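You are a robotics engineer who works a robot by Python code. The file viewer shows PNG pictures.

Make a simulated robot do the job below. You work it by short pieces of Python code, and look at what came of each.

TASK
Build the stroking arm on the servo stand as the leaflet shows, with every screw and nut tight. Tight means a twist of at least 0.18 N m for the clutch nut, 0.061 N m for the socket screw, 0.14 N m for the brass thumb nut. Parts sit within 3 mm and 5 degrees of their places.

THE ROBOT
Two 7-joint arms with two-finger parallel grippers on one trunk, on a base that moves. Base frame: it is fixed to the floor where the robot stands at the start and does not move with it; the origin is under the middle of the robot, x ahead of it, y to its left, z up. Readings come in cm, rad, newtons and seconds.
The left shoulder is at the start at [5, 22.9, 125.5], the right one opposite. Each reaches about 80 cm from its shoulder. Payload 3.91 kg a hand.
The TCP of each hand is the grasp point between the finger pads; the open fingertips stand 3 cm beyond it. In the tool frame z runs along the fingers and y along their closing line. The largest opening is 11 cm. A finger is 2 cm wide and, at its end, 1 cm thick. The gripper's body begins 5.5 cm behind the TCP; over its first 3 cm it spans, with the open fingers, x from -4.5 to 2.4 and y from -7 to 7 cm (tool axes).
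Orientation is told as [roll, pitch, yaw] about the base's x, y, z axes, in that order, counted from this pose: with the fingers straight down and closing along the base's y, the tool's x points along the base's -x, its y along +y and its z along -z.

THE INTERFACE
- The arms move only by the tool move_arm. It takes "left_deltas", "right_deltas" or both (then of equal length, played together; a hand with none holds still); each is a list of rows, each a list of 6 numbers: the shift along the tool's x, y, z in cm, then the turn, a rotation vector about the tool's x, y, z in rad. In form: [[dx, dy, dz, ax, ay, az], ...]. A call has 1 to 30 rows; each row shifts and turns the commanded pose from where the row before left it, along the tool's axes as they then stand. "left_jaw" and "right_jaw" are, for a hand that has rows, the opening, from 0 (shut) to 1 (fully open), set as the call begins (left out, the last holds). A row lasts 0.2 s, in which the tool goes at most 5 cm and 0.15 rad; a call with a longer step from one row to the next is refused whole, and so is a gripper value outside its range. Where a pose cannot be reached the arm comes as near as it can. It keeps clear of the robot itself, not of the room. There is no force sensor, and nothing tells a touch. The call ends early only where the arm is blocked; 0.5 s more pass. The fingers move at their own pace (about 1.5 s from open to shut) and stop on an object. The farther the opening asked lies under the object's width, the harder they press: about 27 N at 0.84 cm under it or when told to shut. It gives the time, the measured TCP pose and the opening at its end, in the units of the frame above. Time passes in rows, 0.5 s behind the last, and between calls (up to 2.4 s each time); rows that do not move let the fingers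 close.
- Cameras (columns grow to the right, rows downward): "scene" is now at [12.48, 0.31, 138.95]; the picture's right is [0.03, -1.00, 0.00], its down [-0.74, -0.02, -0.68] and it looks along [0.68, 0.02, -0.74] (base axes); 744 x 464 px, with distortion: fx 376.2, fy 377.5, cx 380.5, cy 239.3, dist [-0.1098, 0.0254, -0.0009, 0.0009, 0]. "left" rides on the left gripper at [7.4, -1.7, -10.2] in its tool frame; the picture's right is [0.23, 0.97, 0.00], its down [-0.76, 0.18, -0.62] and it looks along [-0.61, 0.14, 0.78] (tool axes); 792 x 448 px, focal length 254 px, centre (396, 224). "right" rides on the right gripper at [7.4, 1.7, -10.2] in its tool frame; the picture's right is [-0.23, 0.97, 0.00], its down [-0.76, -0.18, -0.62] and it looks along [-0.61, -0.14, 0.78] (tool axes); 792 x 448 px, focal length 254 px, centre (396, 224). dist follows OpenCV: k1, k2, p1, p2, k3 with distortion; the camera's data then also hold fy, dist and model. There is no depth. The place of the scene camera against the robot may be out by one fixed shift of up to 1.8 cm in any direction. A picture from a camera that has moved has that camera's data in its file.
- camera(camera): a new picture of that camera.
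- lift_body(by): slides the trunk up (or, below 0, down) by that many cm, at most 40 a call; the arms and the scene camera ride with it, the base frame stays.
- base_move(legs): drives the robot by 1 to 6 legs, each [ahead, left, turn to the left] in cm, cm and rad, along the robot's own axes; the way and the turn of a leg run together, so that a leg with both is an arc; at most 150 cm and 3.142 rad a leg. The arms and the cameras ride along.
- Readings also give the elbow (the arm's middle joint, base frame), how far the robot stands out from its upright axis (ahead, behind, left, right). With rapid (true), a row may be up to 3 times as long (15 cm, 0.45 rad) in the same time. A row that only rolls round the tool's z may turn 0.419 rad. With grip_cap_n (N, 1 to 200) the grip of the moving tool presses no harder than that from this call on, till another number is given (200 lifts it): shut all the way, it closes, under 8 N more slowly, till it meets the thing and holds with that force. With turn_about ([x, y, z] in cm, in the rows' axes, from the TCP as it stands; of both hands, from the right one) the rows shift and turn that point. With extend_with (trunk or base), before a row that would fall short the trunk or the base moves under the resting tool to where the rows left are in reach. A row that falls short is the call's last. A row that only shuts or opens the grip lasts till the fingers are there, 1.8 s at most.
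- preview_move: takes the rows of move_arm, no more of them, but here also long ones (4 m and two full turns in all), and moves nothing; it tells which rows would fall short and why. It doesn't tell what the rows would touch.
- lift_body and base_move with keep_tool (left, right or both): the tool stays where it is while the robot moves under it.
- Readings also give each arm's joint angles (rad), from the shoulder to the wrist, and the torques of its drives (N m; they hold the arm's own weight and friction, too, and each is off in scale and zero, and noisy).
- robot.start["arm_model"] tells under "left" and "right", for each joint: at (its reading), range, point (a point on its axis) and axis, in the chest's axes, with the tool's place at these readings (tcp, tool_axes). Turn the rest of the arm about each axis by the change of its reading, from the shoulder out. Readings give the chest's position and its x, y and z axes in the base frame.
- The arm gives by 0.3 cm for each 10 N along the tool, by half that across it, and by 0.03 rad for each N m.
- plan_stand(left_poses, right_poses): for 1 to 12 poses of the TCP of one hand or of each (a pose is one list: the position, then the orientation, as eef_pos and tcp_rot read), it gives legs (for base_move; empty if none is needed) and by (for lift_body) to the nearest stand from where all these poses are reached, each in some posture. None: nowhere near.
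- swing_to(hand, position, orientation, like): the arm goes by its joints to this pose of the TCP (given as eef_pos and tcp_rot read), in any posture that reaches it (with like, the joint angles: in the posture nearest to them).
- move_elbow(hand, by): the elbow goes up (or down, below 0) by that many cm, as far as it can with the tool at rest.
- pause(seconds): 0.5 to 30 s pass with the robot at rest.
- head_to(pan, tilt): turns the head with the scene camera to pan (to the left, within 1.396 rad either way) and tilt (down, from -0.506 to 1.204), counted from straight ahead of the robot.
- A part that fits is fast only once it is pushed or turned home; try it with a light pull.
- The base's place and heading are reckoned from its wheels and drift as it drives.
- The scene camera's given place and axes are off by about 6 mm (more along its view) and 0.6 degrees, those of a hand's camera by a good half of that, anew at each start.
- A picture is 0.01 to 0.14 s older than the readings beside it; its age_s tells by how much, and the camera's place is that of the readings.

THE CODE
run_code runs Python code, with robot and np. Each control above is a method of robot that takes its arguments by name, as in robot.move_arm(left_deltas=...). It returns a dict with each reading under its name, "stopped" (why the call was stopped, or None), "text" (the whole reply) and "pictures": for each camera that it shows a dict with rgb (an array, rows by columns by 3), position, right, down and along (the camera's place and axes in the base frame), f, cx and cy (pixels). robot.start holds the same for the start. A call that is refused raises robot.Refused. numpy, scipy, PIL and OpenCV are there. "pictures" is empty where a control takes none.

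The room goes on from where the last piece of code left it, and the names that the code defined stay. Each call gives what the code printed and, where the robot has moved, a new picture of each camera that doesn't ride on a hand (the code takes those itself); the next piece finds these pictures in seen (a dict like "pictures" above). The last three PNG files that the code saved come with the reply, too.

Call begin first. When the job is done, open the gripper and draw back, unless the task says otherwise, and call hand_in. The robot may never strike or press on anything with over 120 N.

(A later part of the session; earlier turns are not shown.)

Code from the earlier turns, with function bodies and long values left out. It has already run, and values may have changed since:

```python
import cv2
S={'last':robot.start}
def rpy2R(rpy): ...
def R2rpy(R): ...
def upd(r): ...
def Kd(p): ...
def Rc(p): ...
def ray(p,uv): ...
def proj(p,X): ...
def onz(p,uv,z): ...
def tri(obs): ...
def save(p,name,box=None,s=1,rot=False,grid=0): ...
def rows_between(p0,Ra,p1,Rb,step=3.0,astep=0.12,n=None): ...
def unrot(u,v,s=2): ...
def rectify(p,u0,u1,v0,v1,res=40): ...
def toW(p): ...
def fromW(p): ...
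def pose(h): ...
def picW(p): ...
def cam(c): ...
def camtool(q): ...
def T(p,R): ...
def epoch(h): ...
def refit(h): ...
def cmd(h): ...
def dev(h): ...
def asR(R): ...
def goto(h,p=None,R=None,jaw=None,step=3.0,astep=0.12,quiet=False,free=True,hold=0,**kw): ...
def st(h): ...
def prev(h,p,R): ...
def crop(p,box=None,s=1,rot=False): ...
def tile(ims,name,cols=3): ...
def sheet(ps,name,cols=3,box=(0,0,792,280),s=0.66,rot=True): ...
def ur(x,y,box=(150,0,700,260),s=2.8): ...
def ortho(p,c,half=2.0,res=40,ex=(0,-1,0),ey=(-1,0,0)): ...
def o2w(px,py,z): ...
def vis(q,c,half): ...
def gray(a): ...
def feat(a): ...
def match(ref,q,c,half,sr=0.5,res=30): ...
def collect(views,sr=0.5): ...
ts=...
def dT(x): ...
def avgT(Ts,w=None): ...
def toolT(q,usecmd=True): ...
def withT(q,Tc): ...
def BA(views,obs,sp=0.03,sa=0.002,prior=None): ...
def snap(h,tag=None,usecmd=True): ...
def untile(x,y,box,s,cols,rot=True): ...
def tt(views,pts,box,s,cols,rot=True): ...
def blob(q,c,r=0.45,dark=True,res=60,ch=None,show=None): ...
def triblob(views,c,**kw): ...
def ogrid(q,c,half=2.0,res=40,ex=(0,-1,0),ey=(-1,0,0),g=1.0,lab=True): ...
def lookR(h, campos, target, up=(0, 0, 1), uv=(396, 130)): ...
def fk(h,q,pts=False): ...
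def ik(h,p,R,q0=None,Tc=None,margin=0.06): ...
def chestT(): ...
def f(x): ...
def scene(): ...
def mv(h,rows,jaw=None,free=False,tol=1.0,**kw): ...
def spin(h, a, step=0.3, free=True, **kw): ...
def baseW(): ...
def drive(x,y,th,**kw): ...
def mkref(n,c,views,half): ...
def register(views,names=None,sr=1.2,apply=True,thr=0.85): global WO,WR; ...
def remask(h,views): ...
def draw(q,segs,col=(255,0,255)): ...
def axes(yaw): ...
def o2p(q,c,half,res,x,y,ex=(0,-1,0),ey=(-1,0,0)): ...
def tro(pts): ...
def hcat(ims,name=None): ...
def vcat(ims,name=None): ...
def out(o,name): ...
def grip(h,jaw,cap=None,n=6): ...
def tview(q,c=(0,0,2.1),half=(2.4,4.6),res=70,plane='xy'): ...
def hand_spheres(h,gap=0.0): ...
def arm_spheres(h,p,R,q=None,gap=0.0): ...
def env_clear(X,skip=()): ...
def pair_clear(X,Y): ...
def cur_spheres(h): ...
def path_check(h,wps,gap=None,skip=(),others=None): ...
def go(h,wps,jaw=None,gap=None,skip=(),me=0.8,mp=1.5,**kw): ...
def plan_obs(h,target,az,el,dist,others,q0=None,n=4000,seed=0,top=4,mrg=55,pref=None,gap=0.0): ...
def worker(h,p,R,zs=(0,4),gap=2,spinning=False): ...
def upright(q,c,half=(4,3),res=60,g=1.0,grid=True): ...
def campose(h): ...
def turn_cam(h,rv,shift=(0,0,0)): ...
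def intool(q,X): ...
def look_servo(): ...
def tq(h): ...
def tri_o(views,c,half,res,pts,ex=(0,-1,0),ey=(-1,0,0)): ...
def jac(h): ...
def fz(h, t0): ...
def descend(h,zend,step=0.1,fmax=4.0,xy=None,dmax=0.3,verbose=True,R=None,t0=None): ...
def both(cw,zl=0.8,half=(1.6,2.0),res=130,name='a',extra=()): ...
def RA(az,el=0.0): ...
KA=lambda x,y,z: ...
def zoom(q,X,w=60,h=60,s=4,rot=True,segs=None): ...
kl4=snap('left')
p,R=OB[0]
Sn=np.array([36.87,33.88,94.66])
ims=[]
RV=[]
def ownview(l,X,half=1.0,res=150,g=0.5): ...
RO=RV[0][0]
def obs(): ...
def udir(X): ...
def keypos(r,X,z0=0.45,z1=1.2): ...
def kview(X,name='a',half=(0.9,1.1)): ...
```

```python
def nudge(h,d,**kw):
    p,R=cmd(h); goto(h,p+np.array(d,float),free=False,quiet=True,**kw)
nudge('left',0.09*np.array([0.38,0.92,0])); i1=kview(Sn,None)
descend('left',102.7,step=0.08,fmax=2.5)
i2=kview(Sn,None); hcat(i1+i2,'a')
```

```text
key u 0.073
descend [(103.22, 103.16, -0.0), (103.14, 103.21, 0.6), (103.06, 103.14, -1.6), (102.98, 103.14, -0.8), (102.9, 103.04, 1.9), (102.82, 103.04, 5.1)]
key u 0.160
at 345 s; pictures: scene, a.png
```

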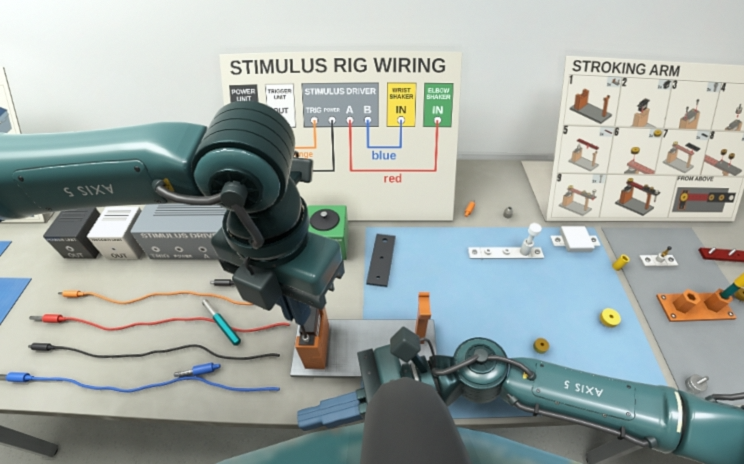

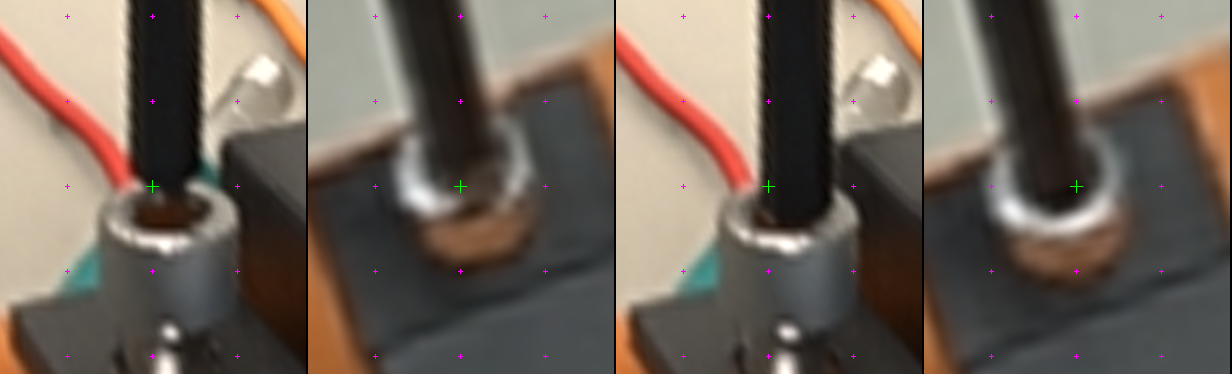

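```python
U,Dv=udir(Sn)
nudge('left',-0.06*U+[0,0,0.03])
def tz(h='left'): 
    p,R=pose(h); d,a=dev(h); return 'z %.2f dev %s q7 %.2f t7 %.2f gap %.2f'%(p[2],d.round(2),S['last'][h+'_joint angles'][6],tq(h)[6],S['last'][h+'_finger_gap'])
print(tz())
for i in range(6):
    spin('left',0.2,step=0.1,free=False); print(tz(),keypos(obs(),Sn))
i1=kview(Sn,'a')
```

```text
z 103.04 dev [ 0.02 -0.12  0.19] q7 1.14 t7 0.05 gap 0.34
z 103.03 dev [ 0.   -0.09  0.18] q7 0.94 t7 -0.03 gap 0.34 0.17
z 103.03 dev [-0.01 -0.11  0.18] q7 0.74 t7 0.00 gap 0.34 0.14666666666666667
z 103.03 dev [-0.01 -0.12  0.18] q7 0.54 t7 0.06 gap 0.34 0.13666666666666666
z 102.97 dev [-0.08 -0.01  0.12] q7 0.34 t7 0.00 gap 0.34 0.1
z 102.97 dev [-0.09 -0.01  0.12] q7 0.14 t7 -0.03 gap 0.34 0.08666666666666667
z 102.97 dev [-0.06 -0.    0.12] q7 -0.06 t7 0.02 gap 0.34 0.08666666666666667
key u 0.087
at 350 s; pictures: scene, a.png
```

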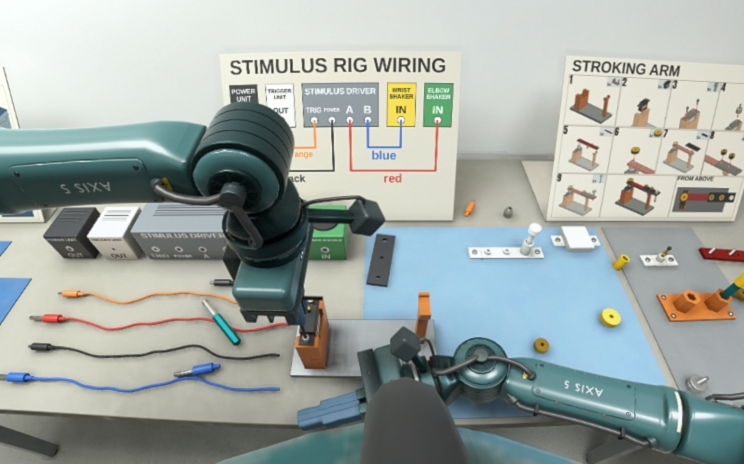

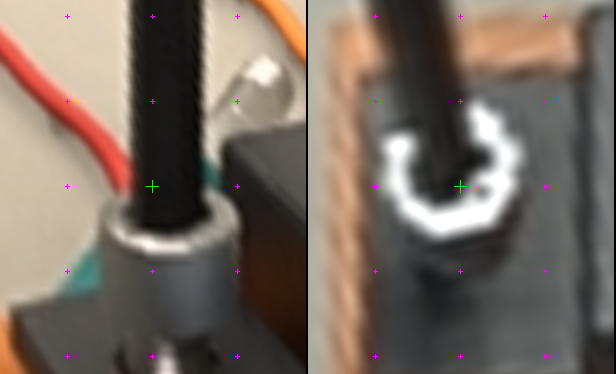

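```python
def headimg(r,X): return upright(r,X+[0,0,-0.3],(0.8,1.0),150,grid=False)
HT={}
def head_tpl(X,r):
    a=headimg(r,X); return a
def head_dz(r,X,r0,cx=166-30):
    # vertical travel of the head's left and right shoulders
    a0=headimg(r0,X).astype(np.float32); a=headimg(r,X).astype(np.float32)
    t=a0[92:165,cx-60:cx+60].copy(); m=np.ones(t.shape,np.float32); m[:32,22:98]=0
    res=cv2.matchTemplate(a,t,cv2.TM_SQDIFF,mask=m); j,i=np.unravel_index(res.argmin(),res.shape)
    return round((i-(cx-60))/150,3),round(-(j-92)/150,3)
ims=[headimg(RO,Sn),headimg(obs(),Sn)]
nudge('left',[0,0,-0.1]); print(tz()); 
for i in range(6):
    spin('left',0.4,step=0.1,free=False); r=obs(); print(tz(),round(keypos(r,Sn),2),head_dz(r,Sn,RO)); 
    if i%2: ims.append(headimg(r,Sn))
hcat(ims,'a')
```

```text
z 102.96 dev [-0.06 -0.    0.21] q7 -0.06 t7 0.05 gap 0.34
z 102.95 dev [-0.04 -0.02  0.2 ] q7 -0.45 t7 -0.04 gap 0.34 0.11 (np.float64(0.007), np.float64(0.0))
z 102.95 dev [-0.06 -0.04  0.2 ] q7 -0.85 t7 0.00 gap 0.34 0.1 (np.float64(0.0), np.float64(-0.013))
z 102.95 dev [-0.03 -0.02  0.2 ] q7 -1.25 t7 0.03 gap 0.34 0.09 (np.float64(-0.013), np.float64(-0.007))
z 102.94 dev [-0.04  0.    0.19] q7 -1.66 t7 -0.03 gap 0.34 0.08 (np.float64(-0.013), np.float64(-0.007))
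z 102.94 dev [-0.08 -0.02  0.19] q7 -2.05 t7 -0.04 gap 0.34 0.07 (np.float64(-0.02), np.float64(-0.007))
z 102.92 dev [-0.1  -0.    0.17] q7 -2.45 t7 -0.01 gap 0.34 0.11 (np.float64(0.027), np.float64(0.013))
at 357 s; pictures: scene, a.png
```

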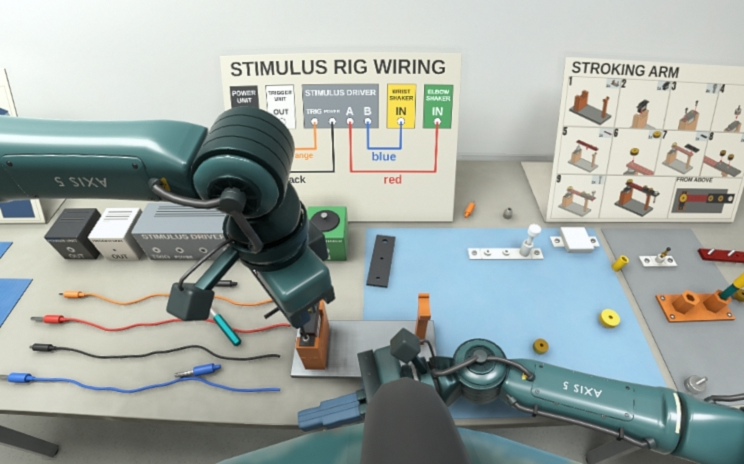

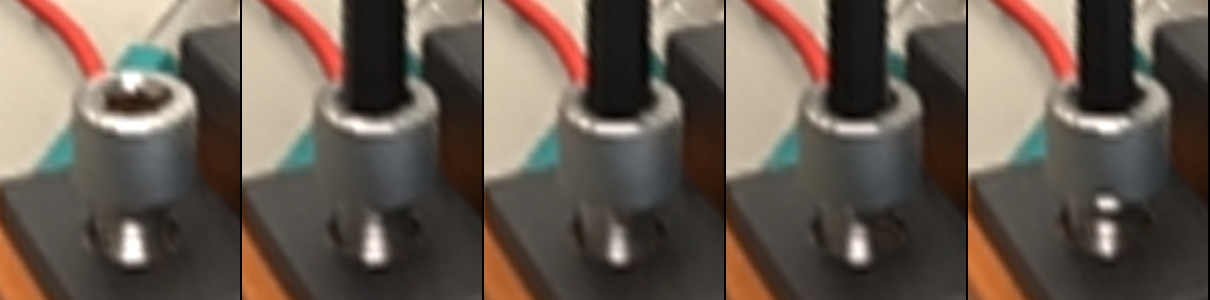

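```python
def zest(h='left'):
    q=snap(h,usecmd=False); zf=(chestT()@fk(h,S['last'][h+'_joint angles']))[2,3]
    return round(float(q['T'][2,3]),2),round(float(zf),2)
ims=[]
for i in range(4):
    nudge('left',[0,0,0.4],step=0.2); spin('left',-0.26,free=False); nudge('left',[0,0,-0.4],step=0.1)
    r=obs(); print(tz(),zest(),round(keypos(r,Sn),2),head_dz(r,Sn,RO),tq('left')[:4]); ims.append(headimg(r,Sn))
hcat(ims+[crop(r,(430,0,792,250),1.6)],'a')
```

```text
z 102.94 dev [-0.16  0.08  0.19] q7 -2.19 t7 0.08 gap 0.34 (102.98, 102.94) 0.06 (np.float64(0.007), np.float64(-0.04)) [ 9.32 -0.31  4.46  0.34]
z 102.96 dev [-0.02  0.05  0.21] q7 -1.93 t7 0.04 gap 0.34 (102.88, 102.92) 0.09 (np.float64(0.0), np.float64(-0.027)) [ 8.94 -0.38  4.14  0.11]
z 102.54 dev [ 0.11 -0.01 -0.21] q7 -1.67 t7 0.01 gap 0.34 (102.65, 102.56) 0.08 (np.float64(0.0), np.float64(-0.033)) [10.86 -0.21  5.31  0.47]
z 102.89 dev [-0.03  0.07  0.14] q7 -1.41 t7 -0.01 gap 0.34 (102.94, 102.95) 0.07 (np.float64(0.02), np.float64(-0.027)) [9.17 0.43 4.15 0.42]
at 368 s; pictures: scene, a.png
```

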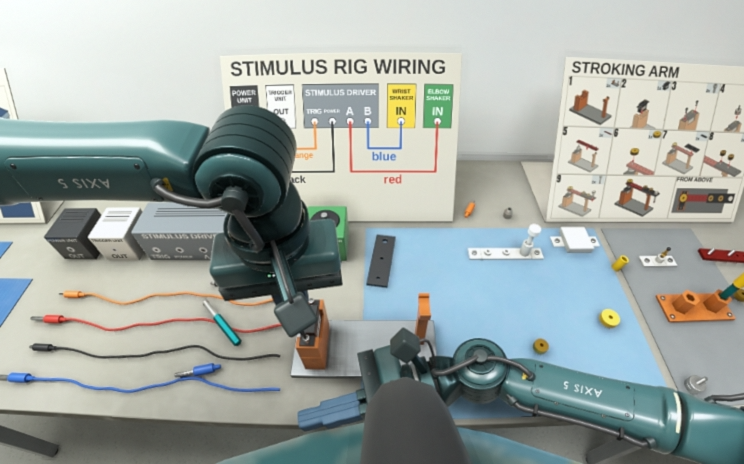

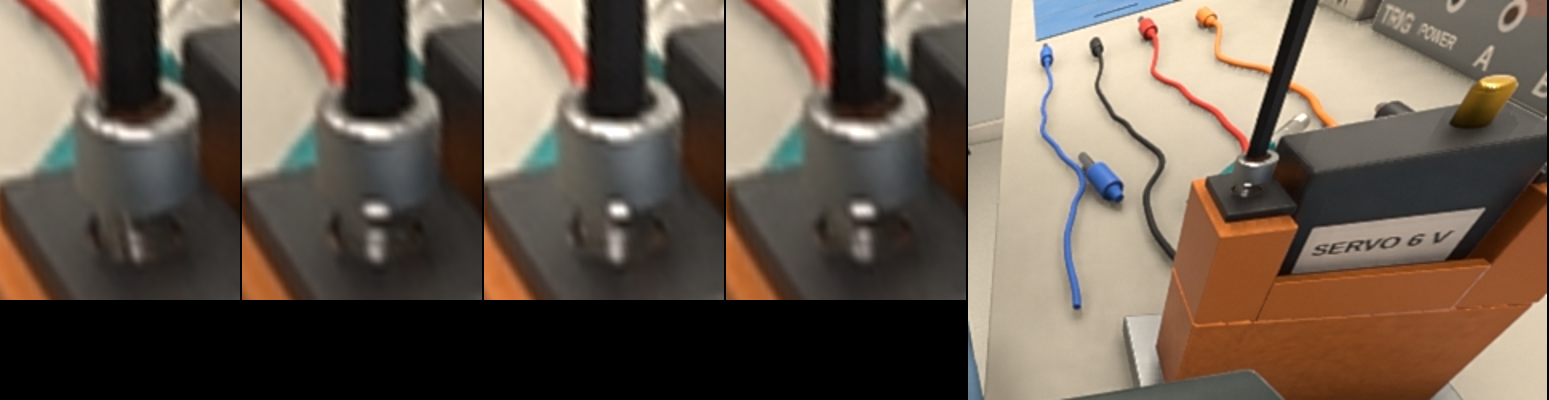

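```python
nudge('left',[0,0,0.5],step=0.2); spin('left',0.26-4*np.pi/3,free=False); print(tz())
i1=kview(Sn,None)
descend('left',102.3,step=0.1,fmax=3,dmax=0.25); print(tz(),zest())
i2=kview(Sn,None); hcat(i1+i2,'a')
```

```text
z 103.22 dev [-0.05  0.13 -0.03] q7 2.50 t7 -0.02 gap 0.34
key u 0.037
descend [(103.15, 103.06, -0.0), (103.05, 103.04, 0.1), (102.95, 103.04, 3.9)]
z 103.04 dev [ 0.02 -0.05  0.09] q7 2.51 t7 -0.03 gap 0.34 (103.04, 102.95)
key u 0.007
at 374 s; pictures: scene, a.png
```

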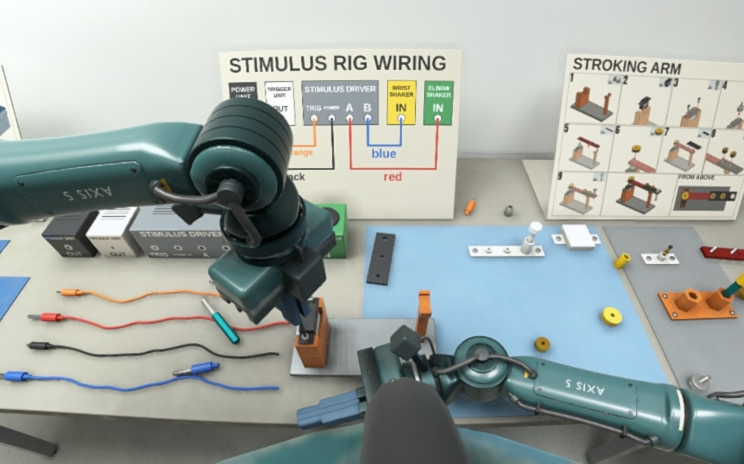

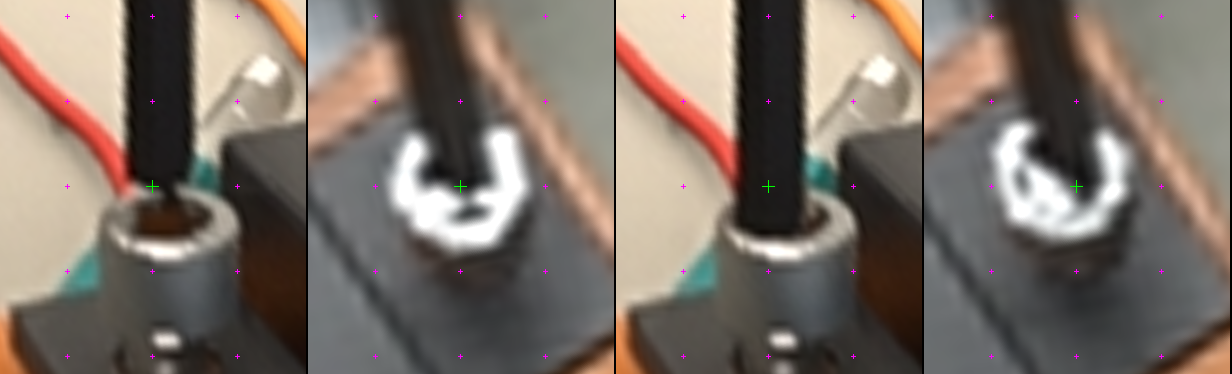

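```python
def centre_u(X,u0,tol=0.025,n=4):
    U,Dv=udir(X)
    for i in range(n):
        u=keypos(obs(),X)
        if not np.isfinite(u) or abs(u-u0)<tol: break
        nudge('left',np.clip(0.8*(u0-u),-.2,.2)*U)
    return u
nudge('left',[0,0,0.2]); nudge('left',0.04*Dv); print(centre_u(Sn,0.105))
i1=kview(Sn,None)
descend('left',102.3,step=0.1,fmax=3,dmax=0.25); print(tz(),zest())
i2=kview(Sn,None); hcat(i1+i2,'a')
```

```text
0.09
key u 0.090
descend [(103.05, 102.9, -0.0), (102.95, 102.9, 0.0), (102.85, 102.86, 1.6), (102.75, 102.72, -0.4), (102.65, 102.72, 2.8), (102.55, 102.71, 4.5)]
z 102.71 dev [-0.06  0.    0.16] q7 2.50 t7 0.01 gap 0.34 (102.7, 102.72)
key u 0.090
at 378 s; pictures: scene, a.png
```

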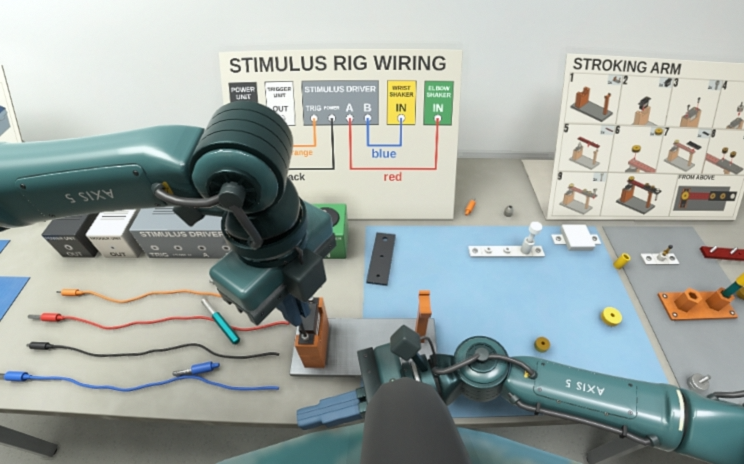

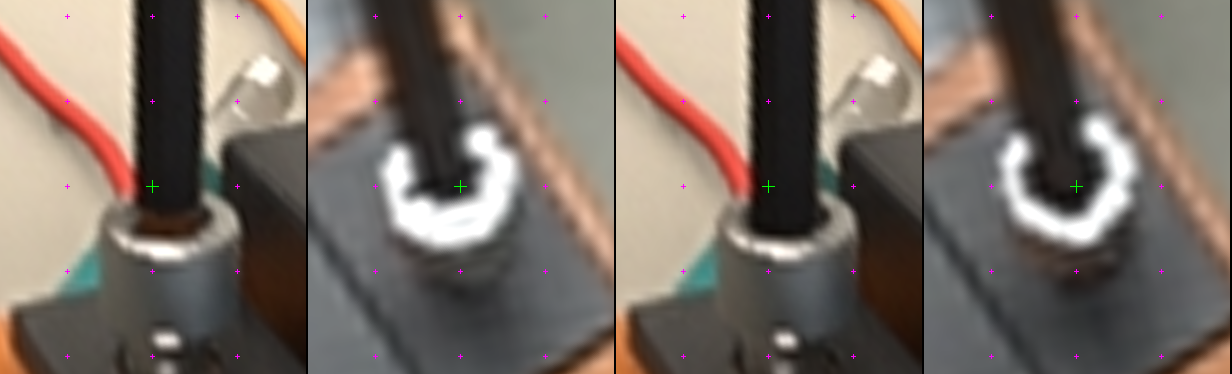

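```python
P_IN=cmd('left'); nudge('left',[0,0,0.04])
for i in range(5):
    spin('left',np.pi/3,step=0.2,free=False); r=obs(); print(tz(),round(keypos(r,Sn),2),[float(x) for x in head_dz(r,Sn,RO)])
hcat([headimg(RO,Sn),headimg(r,Sn)],'a')
```

```text
z 102.70 dev [-0.03 -0.01  0.11] q7 1.45 t7 0.02 gap 0.34 0.1 [0.0, -0.047]
z 102.69 dev [-0.02 -0.01  0.1 ] q7 0.41 t7 0.03 gap 0.34 0.1 [-0.007, -0.047]
z 102.67 dev [-0.09  0.01  0.08] q7 -0.63 t7 0.00 gap 0.34 0.1 [0.007, -0.073]
z 102.60 dev [-0.12  0.05  0.01] q7 -1.68 t7 -0.01 gap 0.34 0.1 [0.013, -0.087]
z 102.59 dev [-0.13  0.09  0.  ] q7 -2.72 t7 -0.02 gap 0.34 0.1 [0.007, -0.113]
at 386 s; pictures: scene, a.png
```

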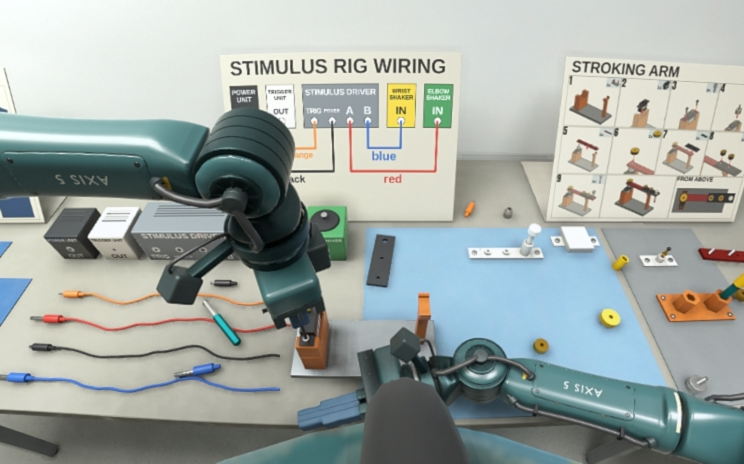

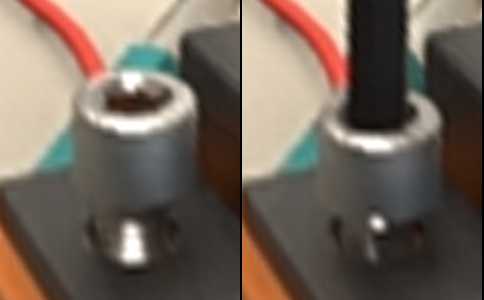

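```python
def zt(): return float(snap('left',usecmd=False)['T'][2,3])
def try_enter(X,u0,zb,xy,phases=(0,0.13,-0.13,0.26,-0.26,0.39,-0.39,0.52)):
    last=0
    for ph in phases:
        goto('left',[xy[0],xy[1],zb+0.5],step=0.25,free=False,quiet=True)
        if ph!=last: spin('left',ph-last,free=False); last=ph
        u=centre_u(X,u0); xy=cmd('left')[0][:2]
        goto('left',[xy[0],xy[1],zb+0.05],step=0.1,free=False,quiet=True); z=zt(); u2=keypos(obs(),X)
        if z<zb+0.17:
            goto('left',[xy[0],xy[1],zb-0.12],step=0.1,free=False,quiet=True); z2=zt()
            print(' entered ph %.2f u %.2f %.2f z-zb %.2f %.2f'%(ph,u,u2,z-zb,z2-zb))
            if z2<zb+0.14: return xy
        else: print(' no ph %.2f u %.2f %.2f z-zb %.2f'%(ph,u,u2,z-zb))
    raise RuntimeError('no entry')
def windback(qt=2.55,play=0.06):
    q7=S['last']['left_joint angles'][6]; k=int(np.floor((qt+0.3-q7)/(np.pi/3)))
    nudge('left',[0,0,0.7],step=0.25); spin('left',-(k*np.pi/3+play),step=0.4,free=False)
def stroke(X,r0,n=5,cx=136):
    for i in range(n):
        if S['last']['left_joint angles'][6]-np.pi/3<-2.95: break
        nudge('left',[0,0,-0.016]); spin('left',np.pi/3-0.012,step=0.25,free=False)
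        if abs(tq('left')[6])>0.12 or S['last']['left_finger_gap']>0.37: print('torque!',tz()); break
    r=obs(); dz=head_dz(r,X,r0,cx)[1]; print(tz(),'dz',dz); return float(dz),r
dz=-0.113; xy=P_IN[0][:2]; ims=[]
for k in range(2):
    windback(); xy=try_enter(Sn,0.10,102.74+dz,xy); dz,r=stroke(Sn,RO); ims.append(headimg(r,Sn))
hcat(ims,'a')
ts=[]
for i in range(6): upd(robot.pause(seconds=0.5)); ts.append(tq('left')[6])
print(ts)
```

```text
no ph 0.00 u 0.12 0.16 z-zb 0.28
 no ph 0.13 u 0.12 0.15 z-zb 0.28
 no ph -0.13 u 0.09 0.10 z-zb 0.17
 no ph 0.26 u 0.09 0.11 z-zb 0.22
 no ph -0.26 u 0.08 0.08 z-zb 0.32
 no ph 0.39 u 0.08 0.09 z-zb 0.20
 no ph -0.39 u 0.10 0.05 z-zb 0.23
 no ph 0.52 u 0.12 0.19 z-zb 0.27
Traceback (most recent call last):
  File "code77", line 27, in <module>
    windback(); xy=try_enter(Sn,0.10,102.74+dz,xy); dz,r=stroke(Sn,RO); ims.append(headimg(r,Sn))
                   ~~~~~~~~~^^^^^^^^^^^^^^^^^^^^^^
  File "code77", line 15, in try_enter
    raise RuntimeError('no entry')
RuntimeError: no entry
at 414 s; pictures: scene
```

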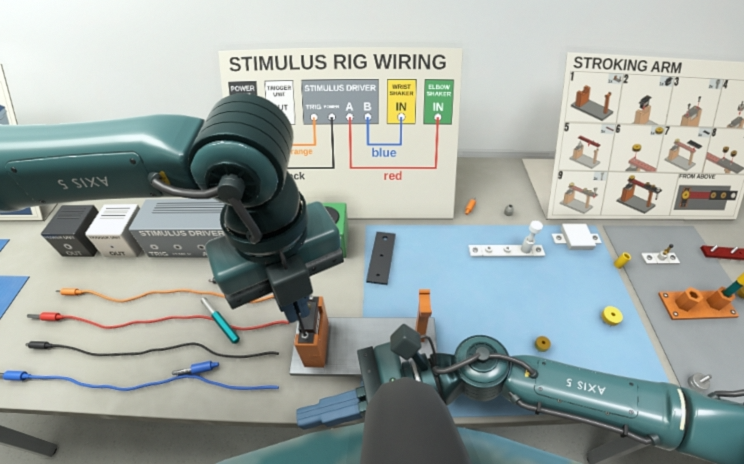

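```python
X=Sn+[0,0,dz]
i1=kview(X,None); print(tz(),cmd('left')[0],P_IN[0])
nudge('left',[0,0,0.5],step=0.25); i2=kview(X,None); print(tz())
nudge('left',[0,0,1.5],step=0.5); r=obs(); l=snap('left')
vcat([hcat(i1+i2),hcat([ogrid(r,X,0.7,250,g=0.5),ogrid(l,X,0.7,250,g=0.5)])],'a')
```

```text
key u 0.187
z 102.93 dev [-0.08 -0.07  0.25] q7 2.05 t7 0.00 gap 0.34 [ 36.946  33.988 102.677] [ 36.948  33.987 102.547]
key u 0.163
z 102.88 dev [-0.01  0.   -0.3 ] q7 2.05 t7 0.02 gap 0.34
at 415 s; pictures: scene, a.png
```

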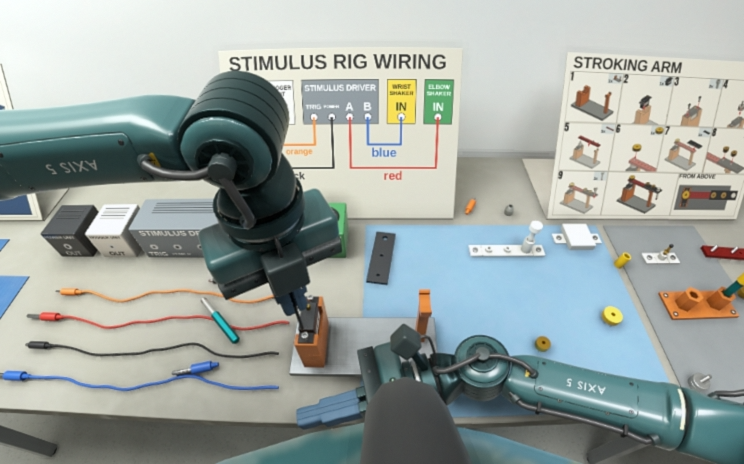

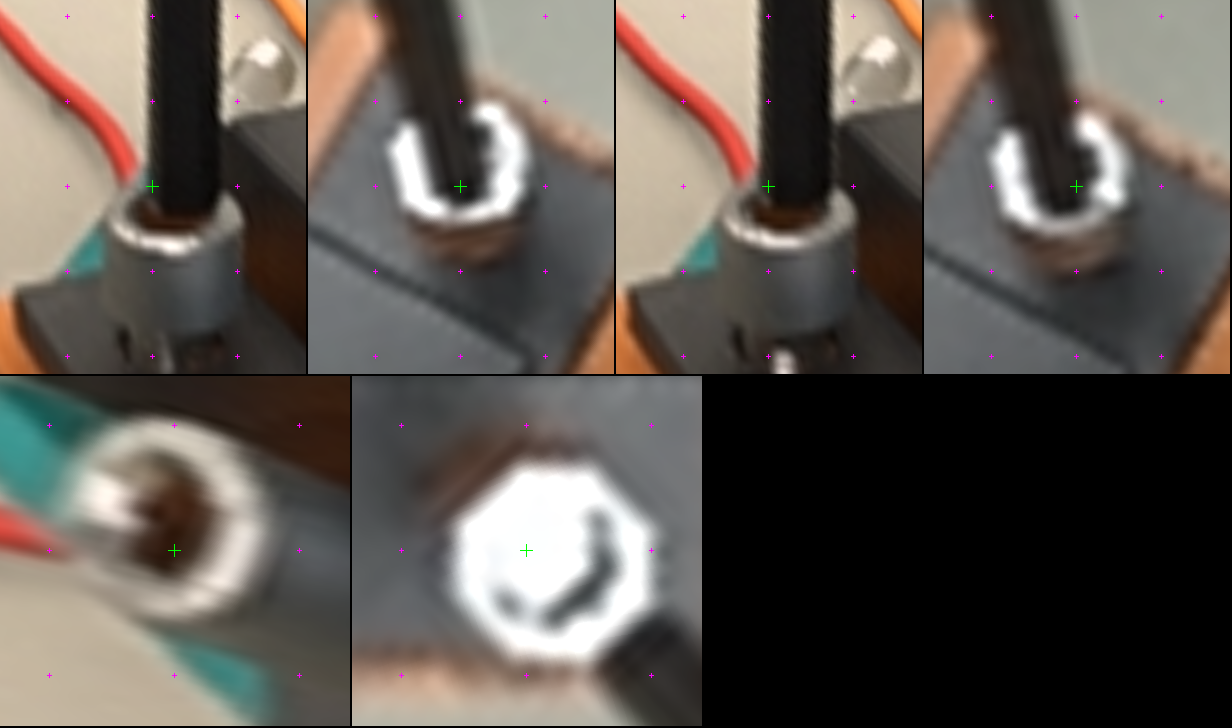

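```python
def tipuv(r,X):
    u=keypos(r,X,0.8,1.4); a=upright(r,X+[0,0,0.6],(1.0,1.5),150,grid=False).astype(float).max(2)
    c=int(round(149.5+u*150)); col=a[:,c-12:c+13].mean(1); j=100
    while j<440 and col[j]<75: j+=1
    return round(float(u),3),round(0.6-(j-225)/150,3)
def wait(h='left',n=3): mv(h,[[0]*6]*n)
goto('left',[36.93,33.96,103.35],step=0.3,free=False,quiet=True)
for d in ([0,0,0],-0.08*U,0.08*U,[0,0,-0.2],[0,0,0.2],0.1*Dv):
    nudge('left',d); o=[tipuv(obs(),X)]
    for k in range(3): wait(n=2); o.append(tipuv(obs(),X))
    print(np.round(d,2),o)
```

```text
[0 0 0] [(0.07, 0.307), (0.063, 0.313), (0.067, 0.32), (0.063, 0.313)]
[-0.07  0.03 -0.  ] [(0.067, 0.313), (0.067, 0.32), (0.063, 0.313), (0.063, 0.313)]
[ 0.07 -0.03  0.  ] [(0.067, 0.313), (0.067, 0.313), (0.067, 0.313), (0.067, 0.313)]
[ 0.   0.  -0.2] [(0.07, -0.06), (0.063, -0.06), (0.063, -0.06), (0.067, -0.06)]
[0.  0.  0.2] [(0.067, 0.28), (0.07, 0.313), (0.07, 0.307), (0.067, 0.307)]
[0.04 0.09 0.  ] [(0.067, 0.307), (0.07, 0.313), (0.07, 0.307), (0.067, 0.307)]
at 428 s; pictures: scene
```

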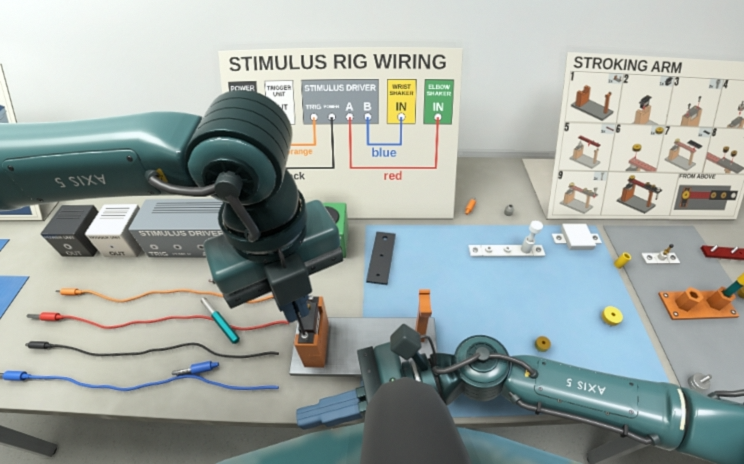

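```python
def approach(h,P,off=(0.5,0.3,1.3),R=None):
    P=np.array(P,float); p0,Ra=cmd(h); R=Ra if R is None else asR(R)
    a=P+np.array(off); b=P+[0,0,0.7*off[2]]
    rows=rows_between(p0,Ra,np.r_[p0[:2],a[2]],Ra,0.6)+rows_between(np.r_[p0[:2],a[2]],Ra,a,R,0.6)+[[0]*6]+rows_between(a,R,b,R,0.25)+rows_between(b,R,P,R,0.25)
    mv(h,rows)
nudge('left',[0,0,0.5]); spin('left',-0.52+np.pi/3,free=False); print(R2rpy(cmd('left')[1]))
ims=[]
for k in range(3):
    approach('left',[36.92,33.95,103.1]); i=kview(X,None,(0.7,0.8)); ims+=i; print(tz())
hcat(ims,'a')
```

```text
[ 0.    -0.     3.132]
key u 0.100
z 103.01 dev [-0.08 -0.13 -0.09] q7 1.53 t7 0.03 gap 0.34
key u 0.093
z 102.97 dev [-0.1  -0.15 -0.13] q7 1.53 t7 -0.01 gap 0.34
key u 0.083
z 102.75 dev [ 0.03  0.05 -0.35] q7 1.53 t7 0.02 gap 0.34
at 437 s; pictures: scene, a.png
```

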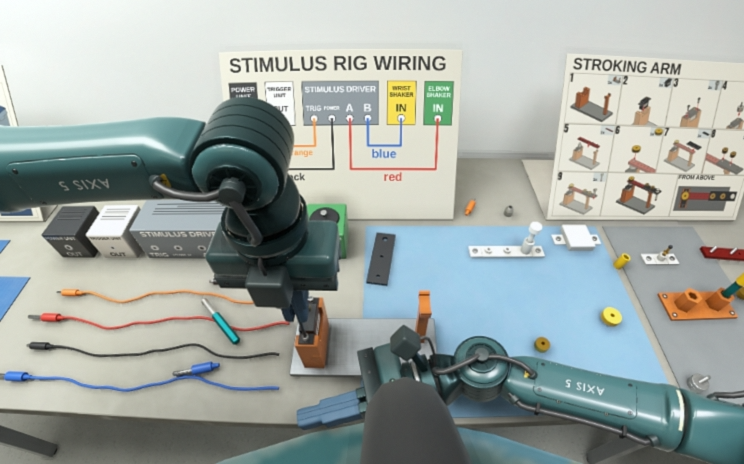

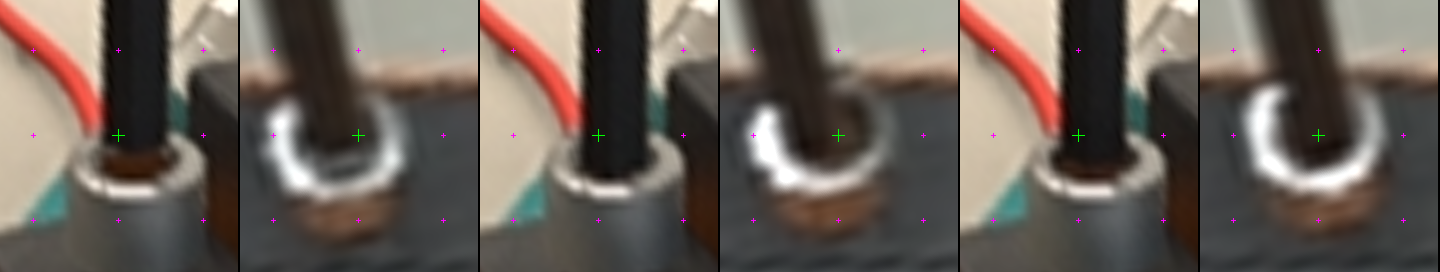

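```python
descend('left',102.3,step=0.1,fmax=3.5,dmax=0.25); print(tz(),zest(),S['last']['chest position'])
_=kview(X,'a',(0.7,0.8))
```

```text
descend [(103.0, 102.77, -0.0), (102.9, 102.75, -0.2), (102.8, 102.71, 0.6), (102.7, 102.71, 3.2), (102.6, 102.71, 5.2)]
z 102.71 dev [-0.05 -0.    0.11] q7 1.53 t7 0.02 gap 0.34 (102.63, 102.58) [26.92, 37.13, 125.3]
key u 0.093
at 439 s; pictures: scene, a.png
```

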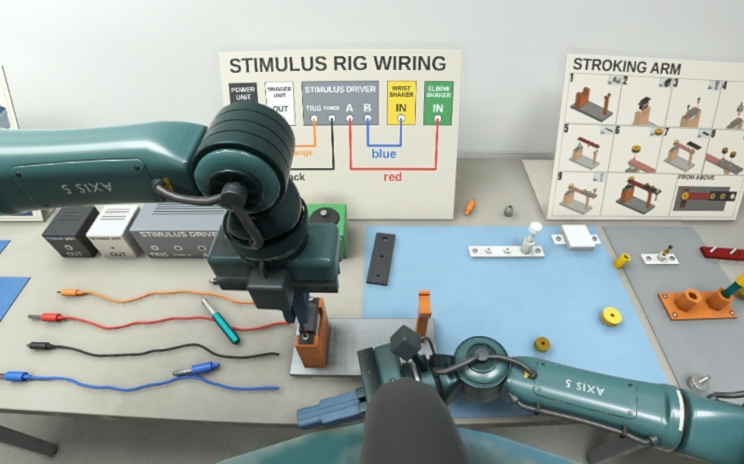

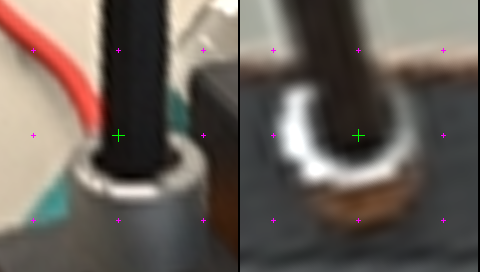

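```python
def zt():
    q=snap('left',usecmd=False); zf=(chestT()@fk('left',S['last']['left_joint angles']))[2,3]; return float((2*q['T'][2,3]+zf+0.02)/3)
def try_enter(X,u0,zb,xy,tries=((0,0,0),(0,0,0),(0.12,0,0),(-0.12,0,0),(0,0,0.06),(0,0,-0.06),(0.26,0,0),(-0.26,0,0),(0.39,0,0),(-0.39,0,0),(0.52,0,0))):
    last=0; U,Dv=udir(X); xy=np.array(xy,float)
    for ph,du,dd in tries:
        if cmd('left')[0][2]<zb+0.9: goto('left',np.r_[cmd('left')[0][:2],zb+1.0],step=0.4,free=False,quiet=True)
        if ph!=last: spin('left',ph-last,free=False); last=ph
        P=np.r_[xy,0]+du*U+dd*Dv
        for k in range(3):
            approach('left',[P[0],P[1],zb+0.62]); u=keypos(obs(),X,0.7,1.3)
            if abs(u-u0)<0.035 or k==2: break
            P=P+0.8*(u0-u)*U; xy=xy+0.8*(u0-u)*U[:2]
        goto('left',[P[0],P[1],zb-0.02],step=0.16,free=False,quiet=True); z=zt(); u2=keypos(obs(),X,0.7,1.3)
        print(' ph %.2f dd %.2f n %d u %.2f %.2f z-zb %.2f'%(ph,dd,k,u,u2,z-zb))
        if z<zb+0.12: return P[:2]
    raise RuntimeError('no entry')
def stroke(X,r0,n=5,cx=136):
    for i in range(n):
        if S['last']['left_joint angles'][6]-np.pi/3<-2.95: break
        nudge('left',[0,0,-0.016]); spin('left',np.pi/3,step=0.25,free=False)
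        if abs(tq('left')[6])>0.12 or S['last']['left_finger_gap']>0.385: print('torque!',tz()); break
    r=obs(); dz=head_dz(r,X,r0,cx)[1]; print(tz(),'dz',dz); return float(dz),r
def windback(yaw0,play=0.05):
    nudge('left',[0,0,1.0],step=0.3)
    q7=S['last']['left_joint angles'][6]; k=int(round((yaw0-q7)/(np.pi/3))); spin('left',-(k*np.pi/3+play),step=0.4,free=False)
mv('left',[[0]*6]*3,grip_cap_n=14); print(tz())
xy=np.array([36.92,33.95]); ims=[]
dz,r=stroke(Sn,RO); ims.append(headimg(r,Sn))
windback(1.3); xy=try_enter(Sn,0.095,102.74+dz,xy); dz,r=stroke(Sn,RO); ims.append(headimg(r,Sn))
hcat(ims,'a')
ts=[]
for i in range(6): upd(robot.pause(seconds=0.5)); ts.append(float(tq('left')[6]))
print(ts)
```

```text
z 102.71 dev [-0.06 -0.01  0.11] q7 1.53 t7 0.03 gap 0.35
z 102.54 dev [-0.04 -0.05  0.  ] q7 -2.65 t7 0.02 gap 0.35 dz -0.16
 ph 0.00 dd 0.00 n 0 u 0.08 0.04 z-zb 0.20
 ph 0.00 dd 0.00 n 1 u 0.08 0.11 z-zb -0.02
z 102.27 dev [-0.08  0.05 -0.23] q7 -2.61 t7 0.02 gap 0.37 dz -0.233
[-0.03, 0.08, 0.03, 0.05, 0.02, 0.05]
at 471 s; pictures: scene, a.png
```

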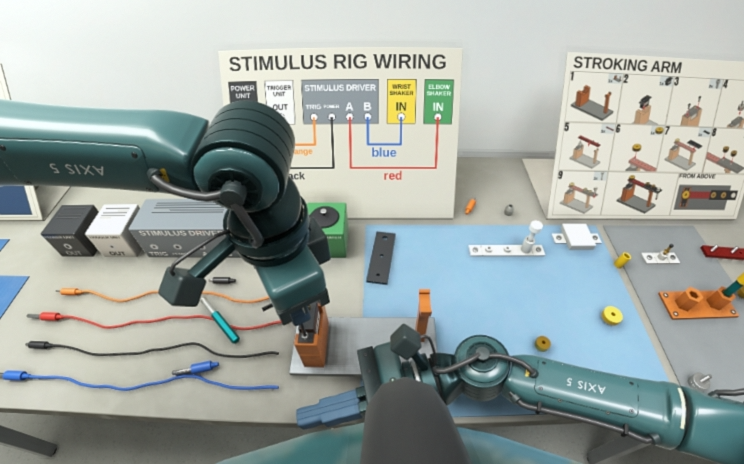

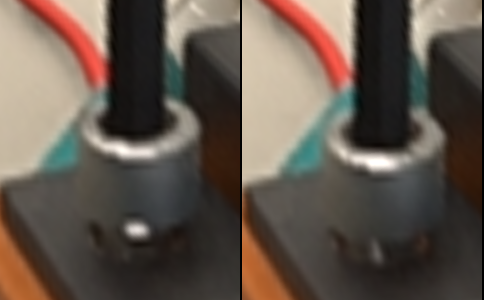

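```python
def t7(h='left',n=4):
    ts=[tq(h)[6]]
    for i in range(n-1): upd(robot.pause(seconds=0.5)); ts.append(tq(h)[6])
    return float(np.mean(ts))
def fine_stroke(X,r0,cx=136,k=4,step=np.pi/12,thr=0.055,sgn=-1):
    log=[]; hit=False
    for i in range(int(round(k*np.pi/3/step))):
        if S['last']['left_joint angles'][6]-step<-2.97: break
        mv('left',[[0,0,0.016*step/2,0,0,step/2]]*2); t=t7(n=2)
        if sgn*t>thr*0.7: t=(2*t+5*t7(n=6))/7
        log.append((round(t,2),S['last']['left_finger_gap']))
        if sgn*t>thr or S['last']['left_finger_gap']>0.43: hit=True; break
    r=obs(); dz=head_dz(r,X,r0,cx)[1]; print(log); print(tz(),'dz',dz,'HIT' if hit else ''); return float(dz),r,hit
windback(1.3); l=snap('left'); i0=tview(l,(0,0,5),(1.5,5),35,'yz'); i00=tview(kl4,(0,0,5),(1.5,5),35,'yz')
xy=try_enter(Sn,0.095,102.72+dz,xy); dz,r,hit=fine_stroke(Sn,RO); hcat([headimg(r,Sn),i00,i0],'a')
```

```text
ph 0.00 dd 0.00 n 2 u 0.12 0.17 z-zb 0.06
[(0.01, 0.35), (-0.01, 0.35), (0.02, 0.35), (0.0, 0.35), (-0.0, 0.35), (0.01, 0.35), (0.04, 0.35), (0.06, 0.35), (0.03, 0.35), (0.01, 0.35), (-0.01, 0.36), (0.01, 0.36), (0.0, 0.35), (0.01, 0.35), (0.03, 0.35), (0.06, 0.35)]
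z 102.05 dev [ 0.05  0.05 -0.35] q7 -2.55 t7 0.06 gap 0.35 dz -0.253
at 504 s; pictures: scene, a.png
```

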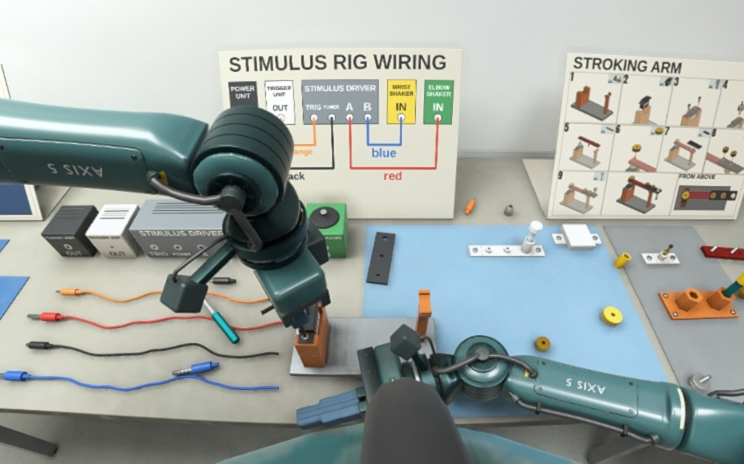

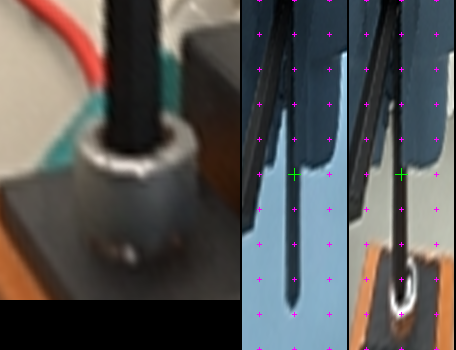

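```python
print(zest()); windback(1.3)
for k in range(2):
    approach('left',[xy[0],xy[1],103.6]); r=obs(); l=snap('left'); u,v=tipuv(r,Sn); print(u,v,zt(),'tip below TCP',zt()-(Sn[2]+v+0.07))
print('first',tipuv(RV[0][0],Sn),RV[0][1]['T'][2,3]-(Sn[2]+tipuv(RV[0][0],Sn)[1]+0.07),RV[2][1]['T'][2,3]-(Sn[2]+tipuv(RV[2][0],Sn)[1]+0.07))
hcat([upright(q,Sn+[0,0,-0.2],(0.9,1.3),170,g=0.5) for q in(RO,r)]+[crop(q,(370,60,470,220),2.7) for q in(kl4,l)],'a')
```

```text
(102.04, 102.15)
-0.067 0.76 103.33420363939881 tip below TCP 7.844203639398813
-0.027 0.747 103.29278444346562 tip below TCP 7.815784443465631
first (-0.037, 0.867) 8.28882635480663 8.422035289286697
at 513 s; pictures: scene, a.png
```

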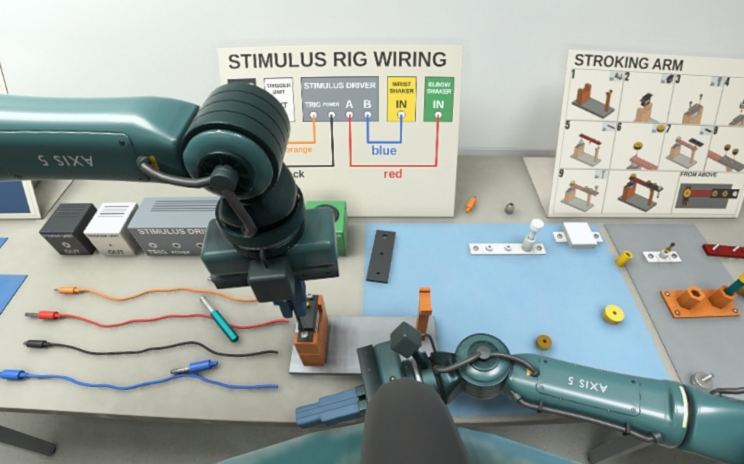

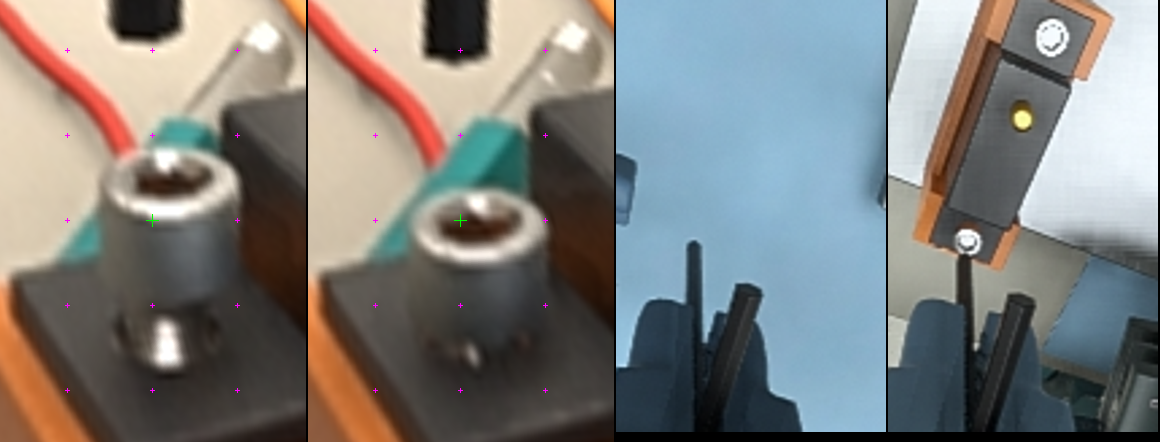

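```python
def head_top(r,X):
    # height of the bright front rim of the head, relative to X
    a=upright(r,X+[0,0,-0.3],(0.8,1.0),150,grid=False).astype(float).mean(2); return a
def try_enter(X,u0,dz,xy,axis,tries=((0,0,0),(0,0,0),(0.12,0,0),(-0.12,0,0),(0,0,0.07),(0,0,-0.07),(0.26,0,0),(-0.26,0,0),(0.39,0,0),(-0.39,0,0),(0.52,0,0))):
    global LK
    last=0; U,Dv=udir(X); xy=np.array(xy,float)
    for ph,du,dd in tries:
        ztop=X[2]+dz+LK
        if cmd('left')[0][2]<ztop+0.7: goto('left',np.r_[cmd('left')[0][:2],ztop+0.8],step=0.4,free=False,quiet=True)
        if ph!=last: spin('left',ph-last,free=False); last=ph
        P=np.r_[xy,0]+du*U+dd*Dv
        for k in range(4):
            approach('left',[P[0],P[1],ztop+0.55]); u,v=tipuv(obs(),X+[0,0,dz])
            if 0.15<v<0.9: LK=0.5*LK+0.5*(zt()-(X[2]+dz+v+0.07))
            if abs(u-u0)<0.035 or k==3: break
            P=P+0.8*(u0-u)*U; xy=xy+0.8*(u0-u)*U[:2]
        zb=X[2]+dz+LK-0.33
        goto('left',[P[0],P[1],zb+0.02],step=0.2,free=False,quiet=True); z=zt(); u2=keypos(obs(),X+[0,0,dz],0.7,1.3)
        print(' ph %.2f dd %.2f n %d u %.2f %.2f LK %.2f z-zb %.2f'%(ph,dd,k,u,u2,LK,z-zb))
        if z<zb+0.11:
            goto('left',[axis[0],axis[1],zb+0.06],free=False,quiet=True); return P[:2]
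    raise RuntimeError('no entry')
mv('left',[[0]*6]*3,grip_cap_n=200); print(tz())
LK=7.83; AXN=np.array([36.95,33.90])
xy=try_enter(Sn,0.105,dz,xy+0.12*U[:2],AXN); dz,r,hit=fine_stroke(Sn,RO); hcat([headimg(r,Sn)],'a')
```

```text
z 103.30 dev [ 0.08 -0.04 -0.3 ] q7 1.69 t7 0.02 gap 0.35
 ph 0.00 dd 0.00 n 3 u 0.01 0.13 LK 7.78 z-zb 0.16
 ph 0.00 dd 0.00 n 2 u 0.14 0.20 LK 7.78 z-zb 0.34
 ph 0.12 dd 0.00 n 1 u 0.11 0.19 LK 7.78 z-zb 0.42
 ph -0.12 dd 0.00 n 3 u 0.10 0.18 LK 7.78 z-zb 0.26
 ph 0.00 dd 0.07 n 1 u 0.11 0.18 LK 7.78 z-zb 0.33
 ph 0.00 dd -0.07 n 0 u 0.07 0.14 LK 7.78 z-zb 0.31
 ph 0.26 dd 0.00 n 2 u 0.09 0.17 LK 7.78 z-zb 0.24
 ph -0.26 dd 0.00 n 1 u 0.11 0.19 LK 7.78 z-zb 0.21
 ph 0.39 dd 0.00 n 1 u 0.11 0.15 LK 7.78 z-zb 0.14
 ph -0.39 dd 0.00 n 1 u 0.12 0.19 LK 7.78 z-zb -0.47
[(0.04, 0.35), (-0.01, 0.35), (-0.01, 0.35), (-0.01, 0.35), (-0.03, 0.35), (-0.01, 0.35), (0.01, 0.35), (-0.01, 0.35), (-0.01, 0.35), (0.02, 0.35), (0.02, 0.35), (-0.02, 0.35), (-0.01, 0.35), (-0.03, 0.37), (-0.03, 0.36), (-0.03, 0.34)]
z 101.51 dev [ 0.15  0.05 -0.34] q7 -2.10 t7 -0.01 gap 0.34 dz -0.28
at 636 s; pictures: scene, a.png
```

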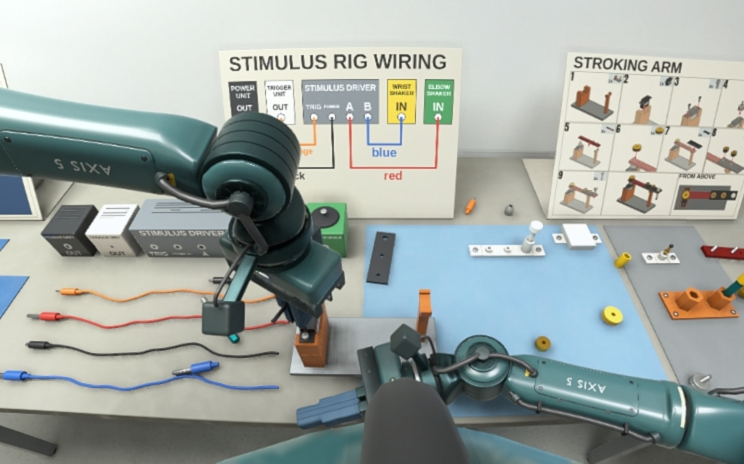

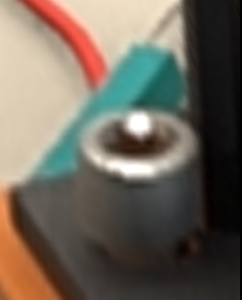

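```python
r0=obs()
nudge('left',[0,0,2.2],step=0.4); print(tz())
spin('left',-(R2rpy(cmd('left')[1])[2]*-1+2.75),free=False); print(R2rpy(cmd('left')[1]))
approach('left',[36.92,33.9,103.3]); r=obs(); l=snap('left'); print(tipuv(r,Sn),tz(),intool(l,Sn))
hcat([upright(q,Sn+[0,0,1.2],(1.6,2.8),90,g=0.5) for q in(RO,r0,r)]+[crop(q,(370,60,470,220),3.1) for q in(kl4,l)],'a')
print(S['last']['left_elbow'],S['last']['left_joint angles'],S['last']['chest position'])
```

```text
z 103.46 dev [-0.07 -0.05 -0.59] q7 -2.11 t7 0.06 gap 0.34
[ 0.   -0.    2.75]
(-0.297, 0.34) z 102.61 dev [-0.18 -0.25 -0.69] q7 1.16 t7 0.01 gap 0.34 [ 0.001 -0.111  8.198]
[64.88, 70.31, 126.48] [1.63, 0.627, -1.775, 2.182, -1.628, 1.405, 1.161] [26.83, 37.24, 125.44]
at 643 s; pictures: scene, a.png
```

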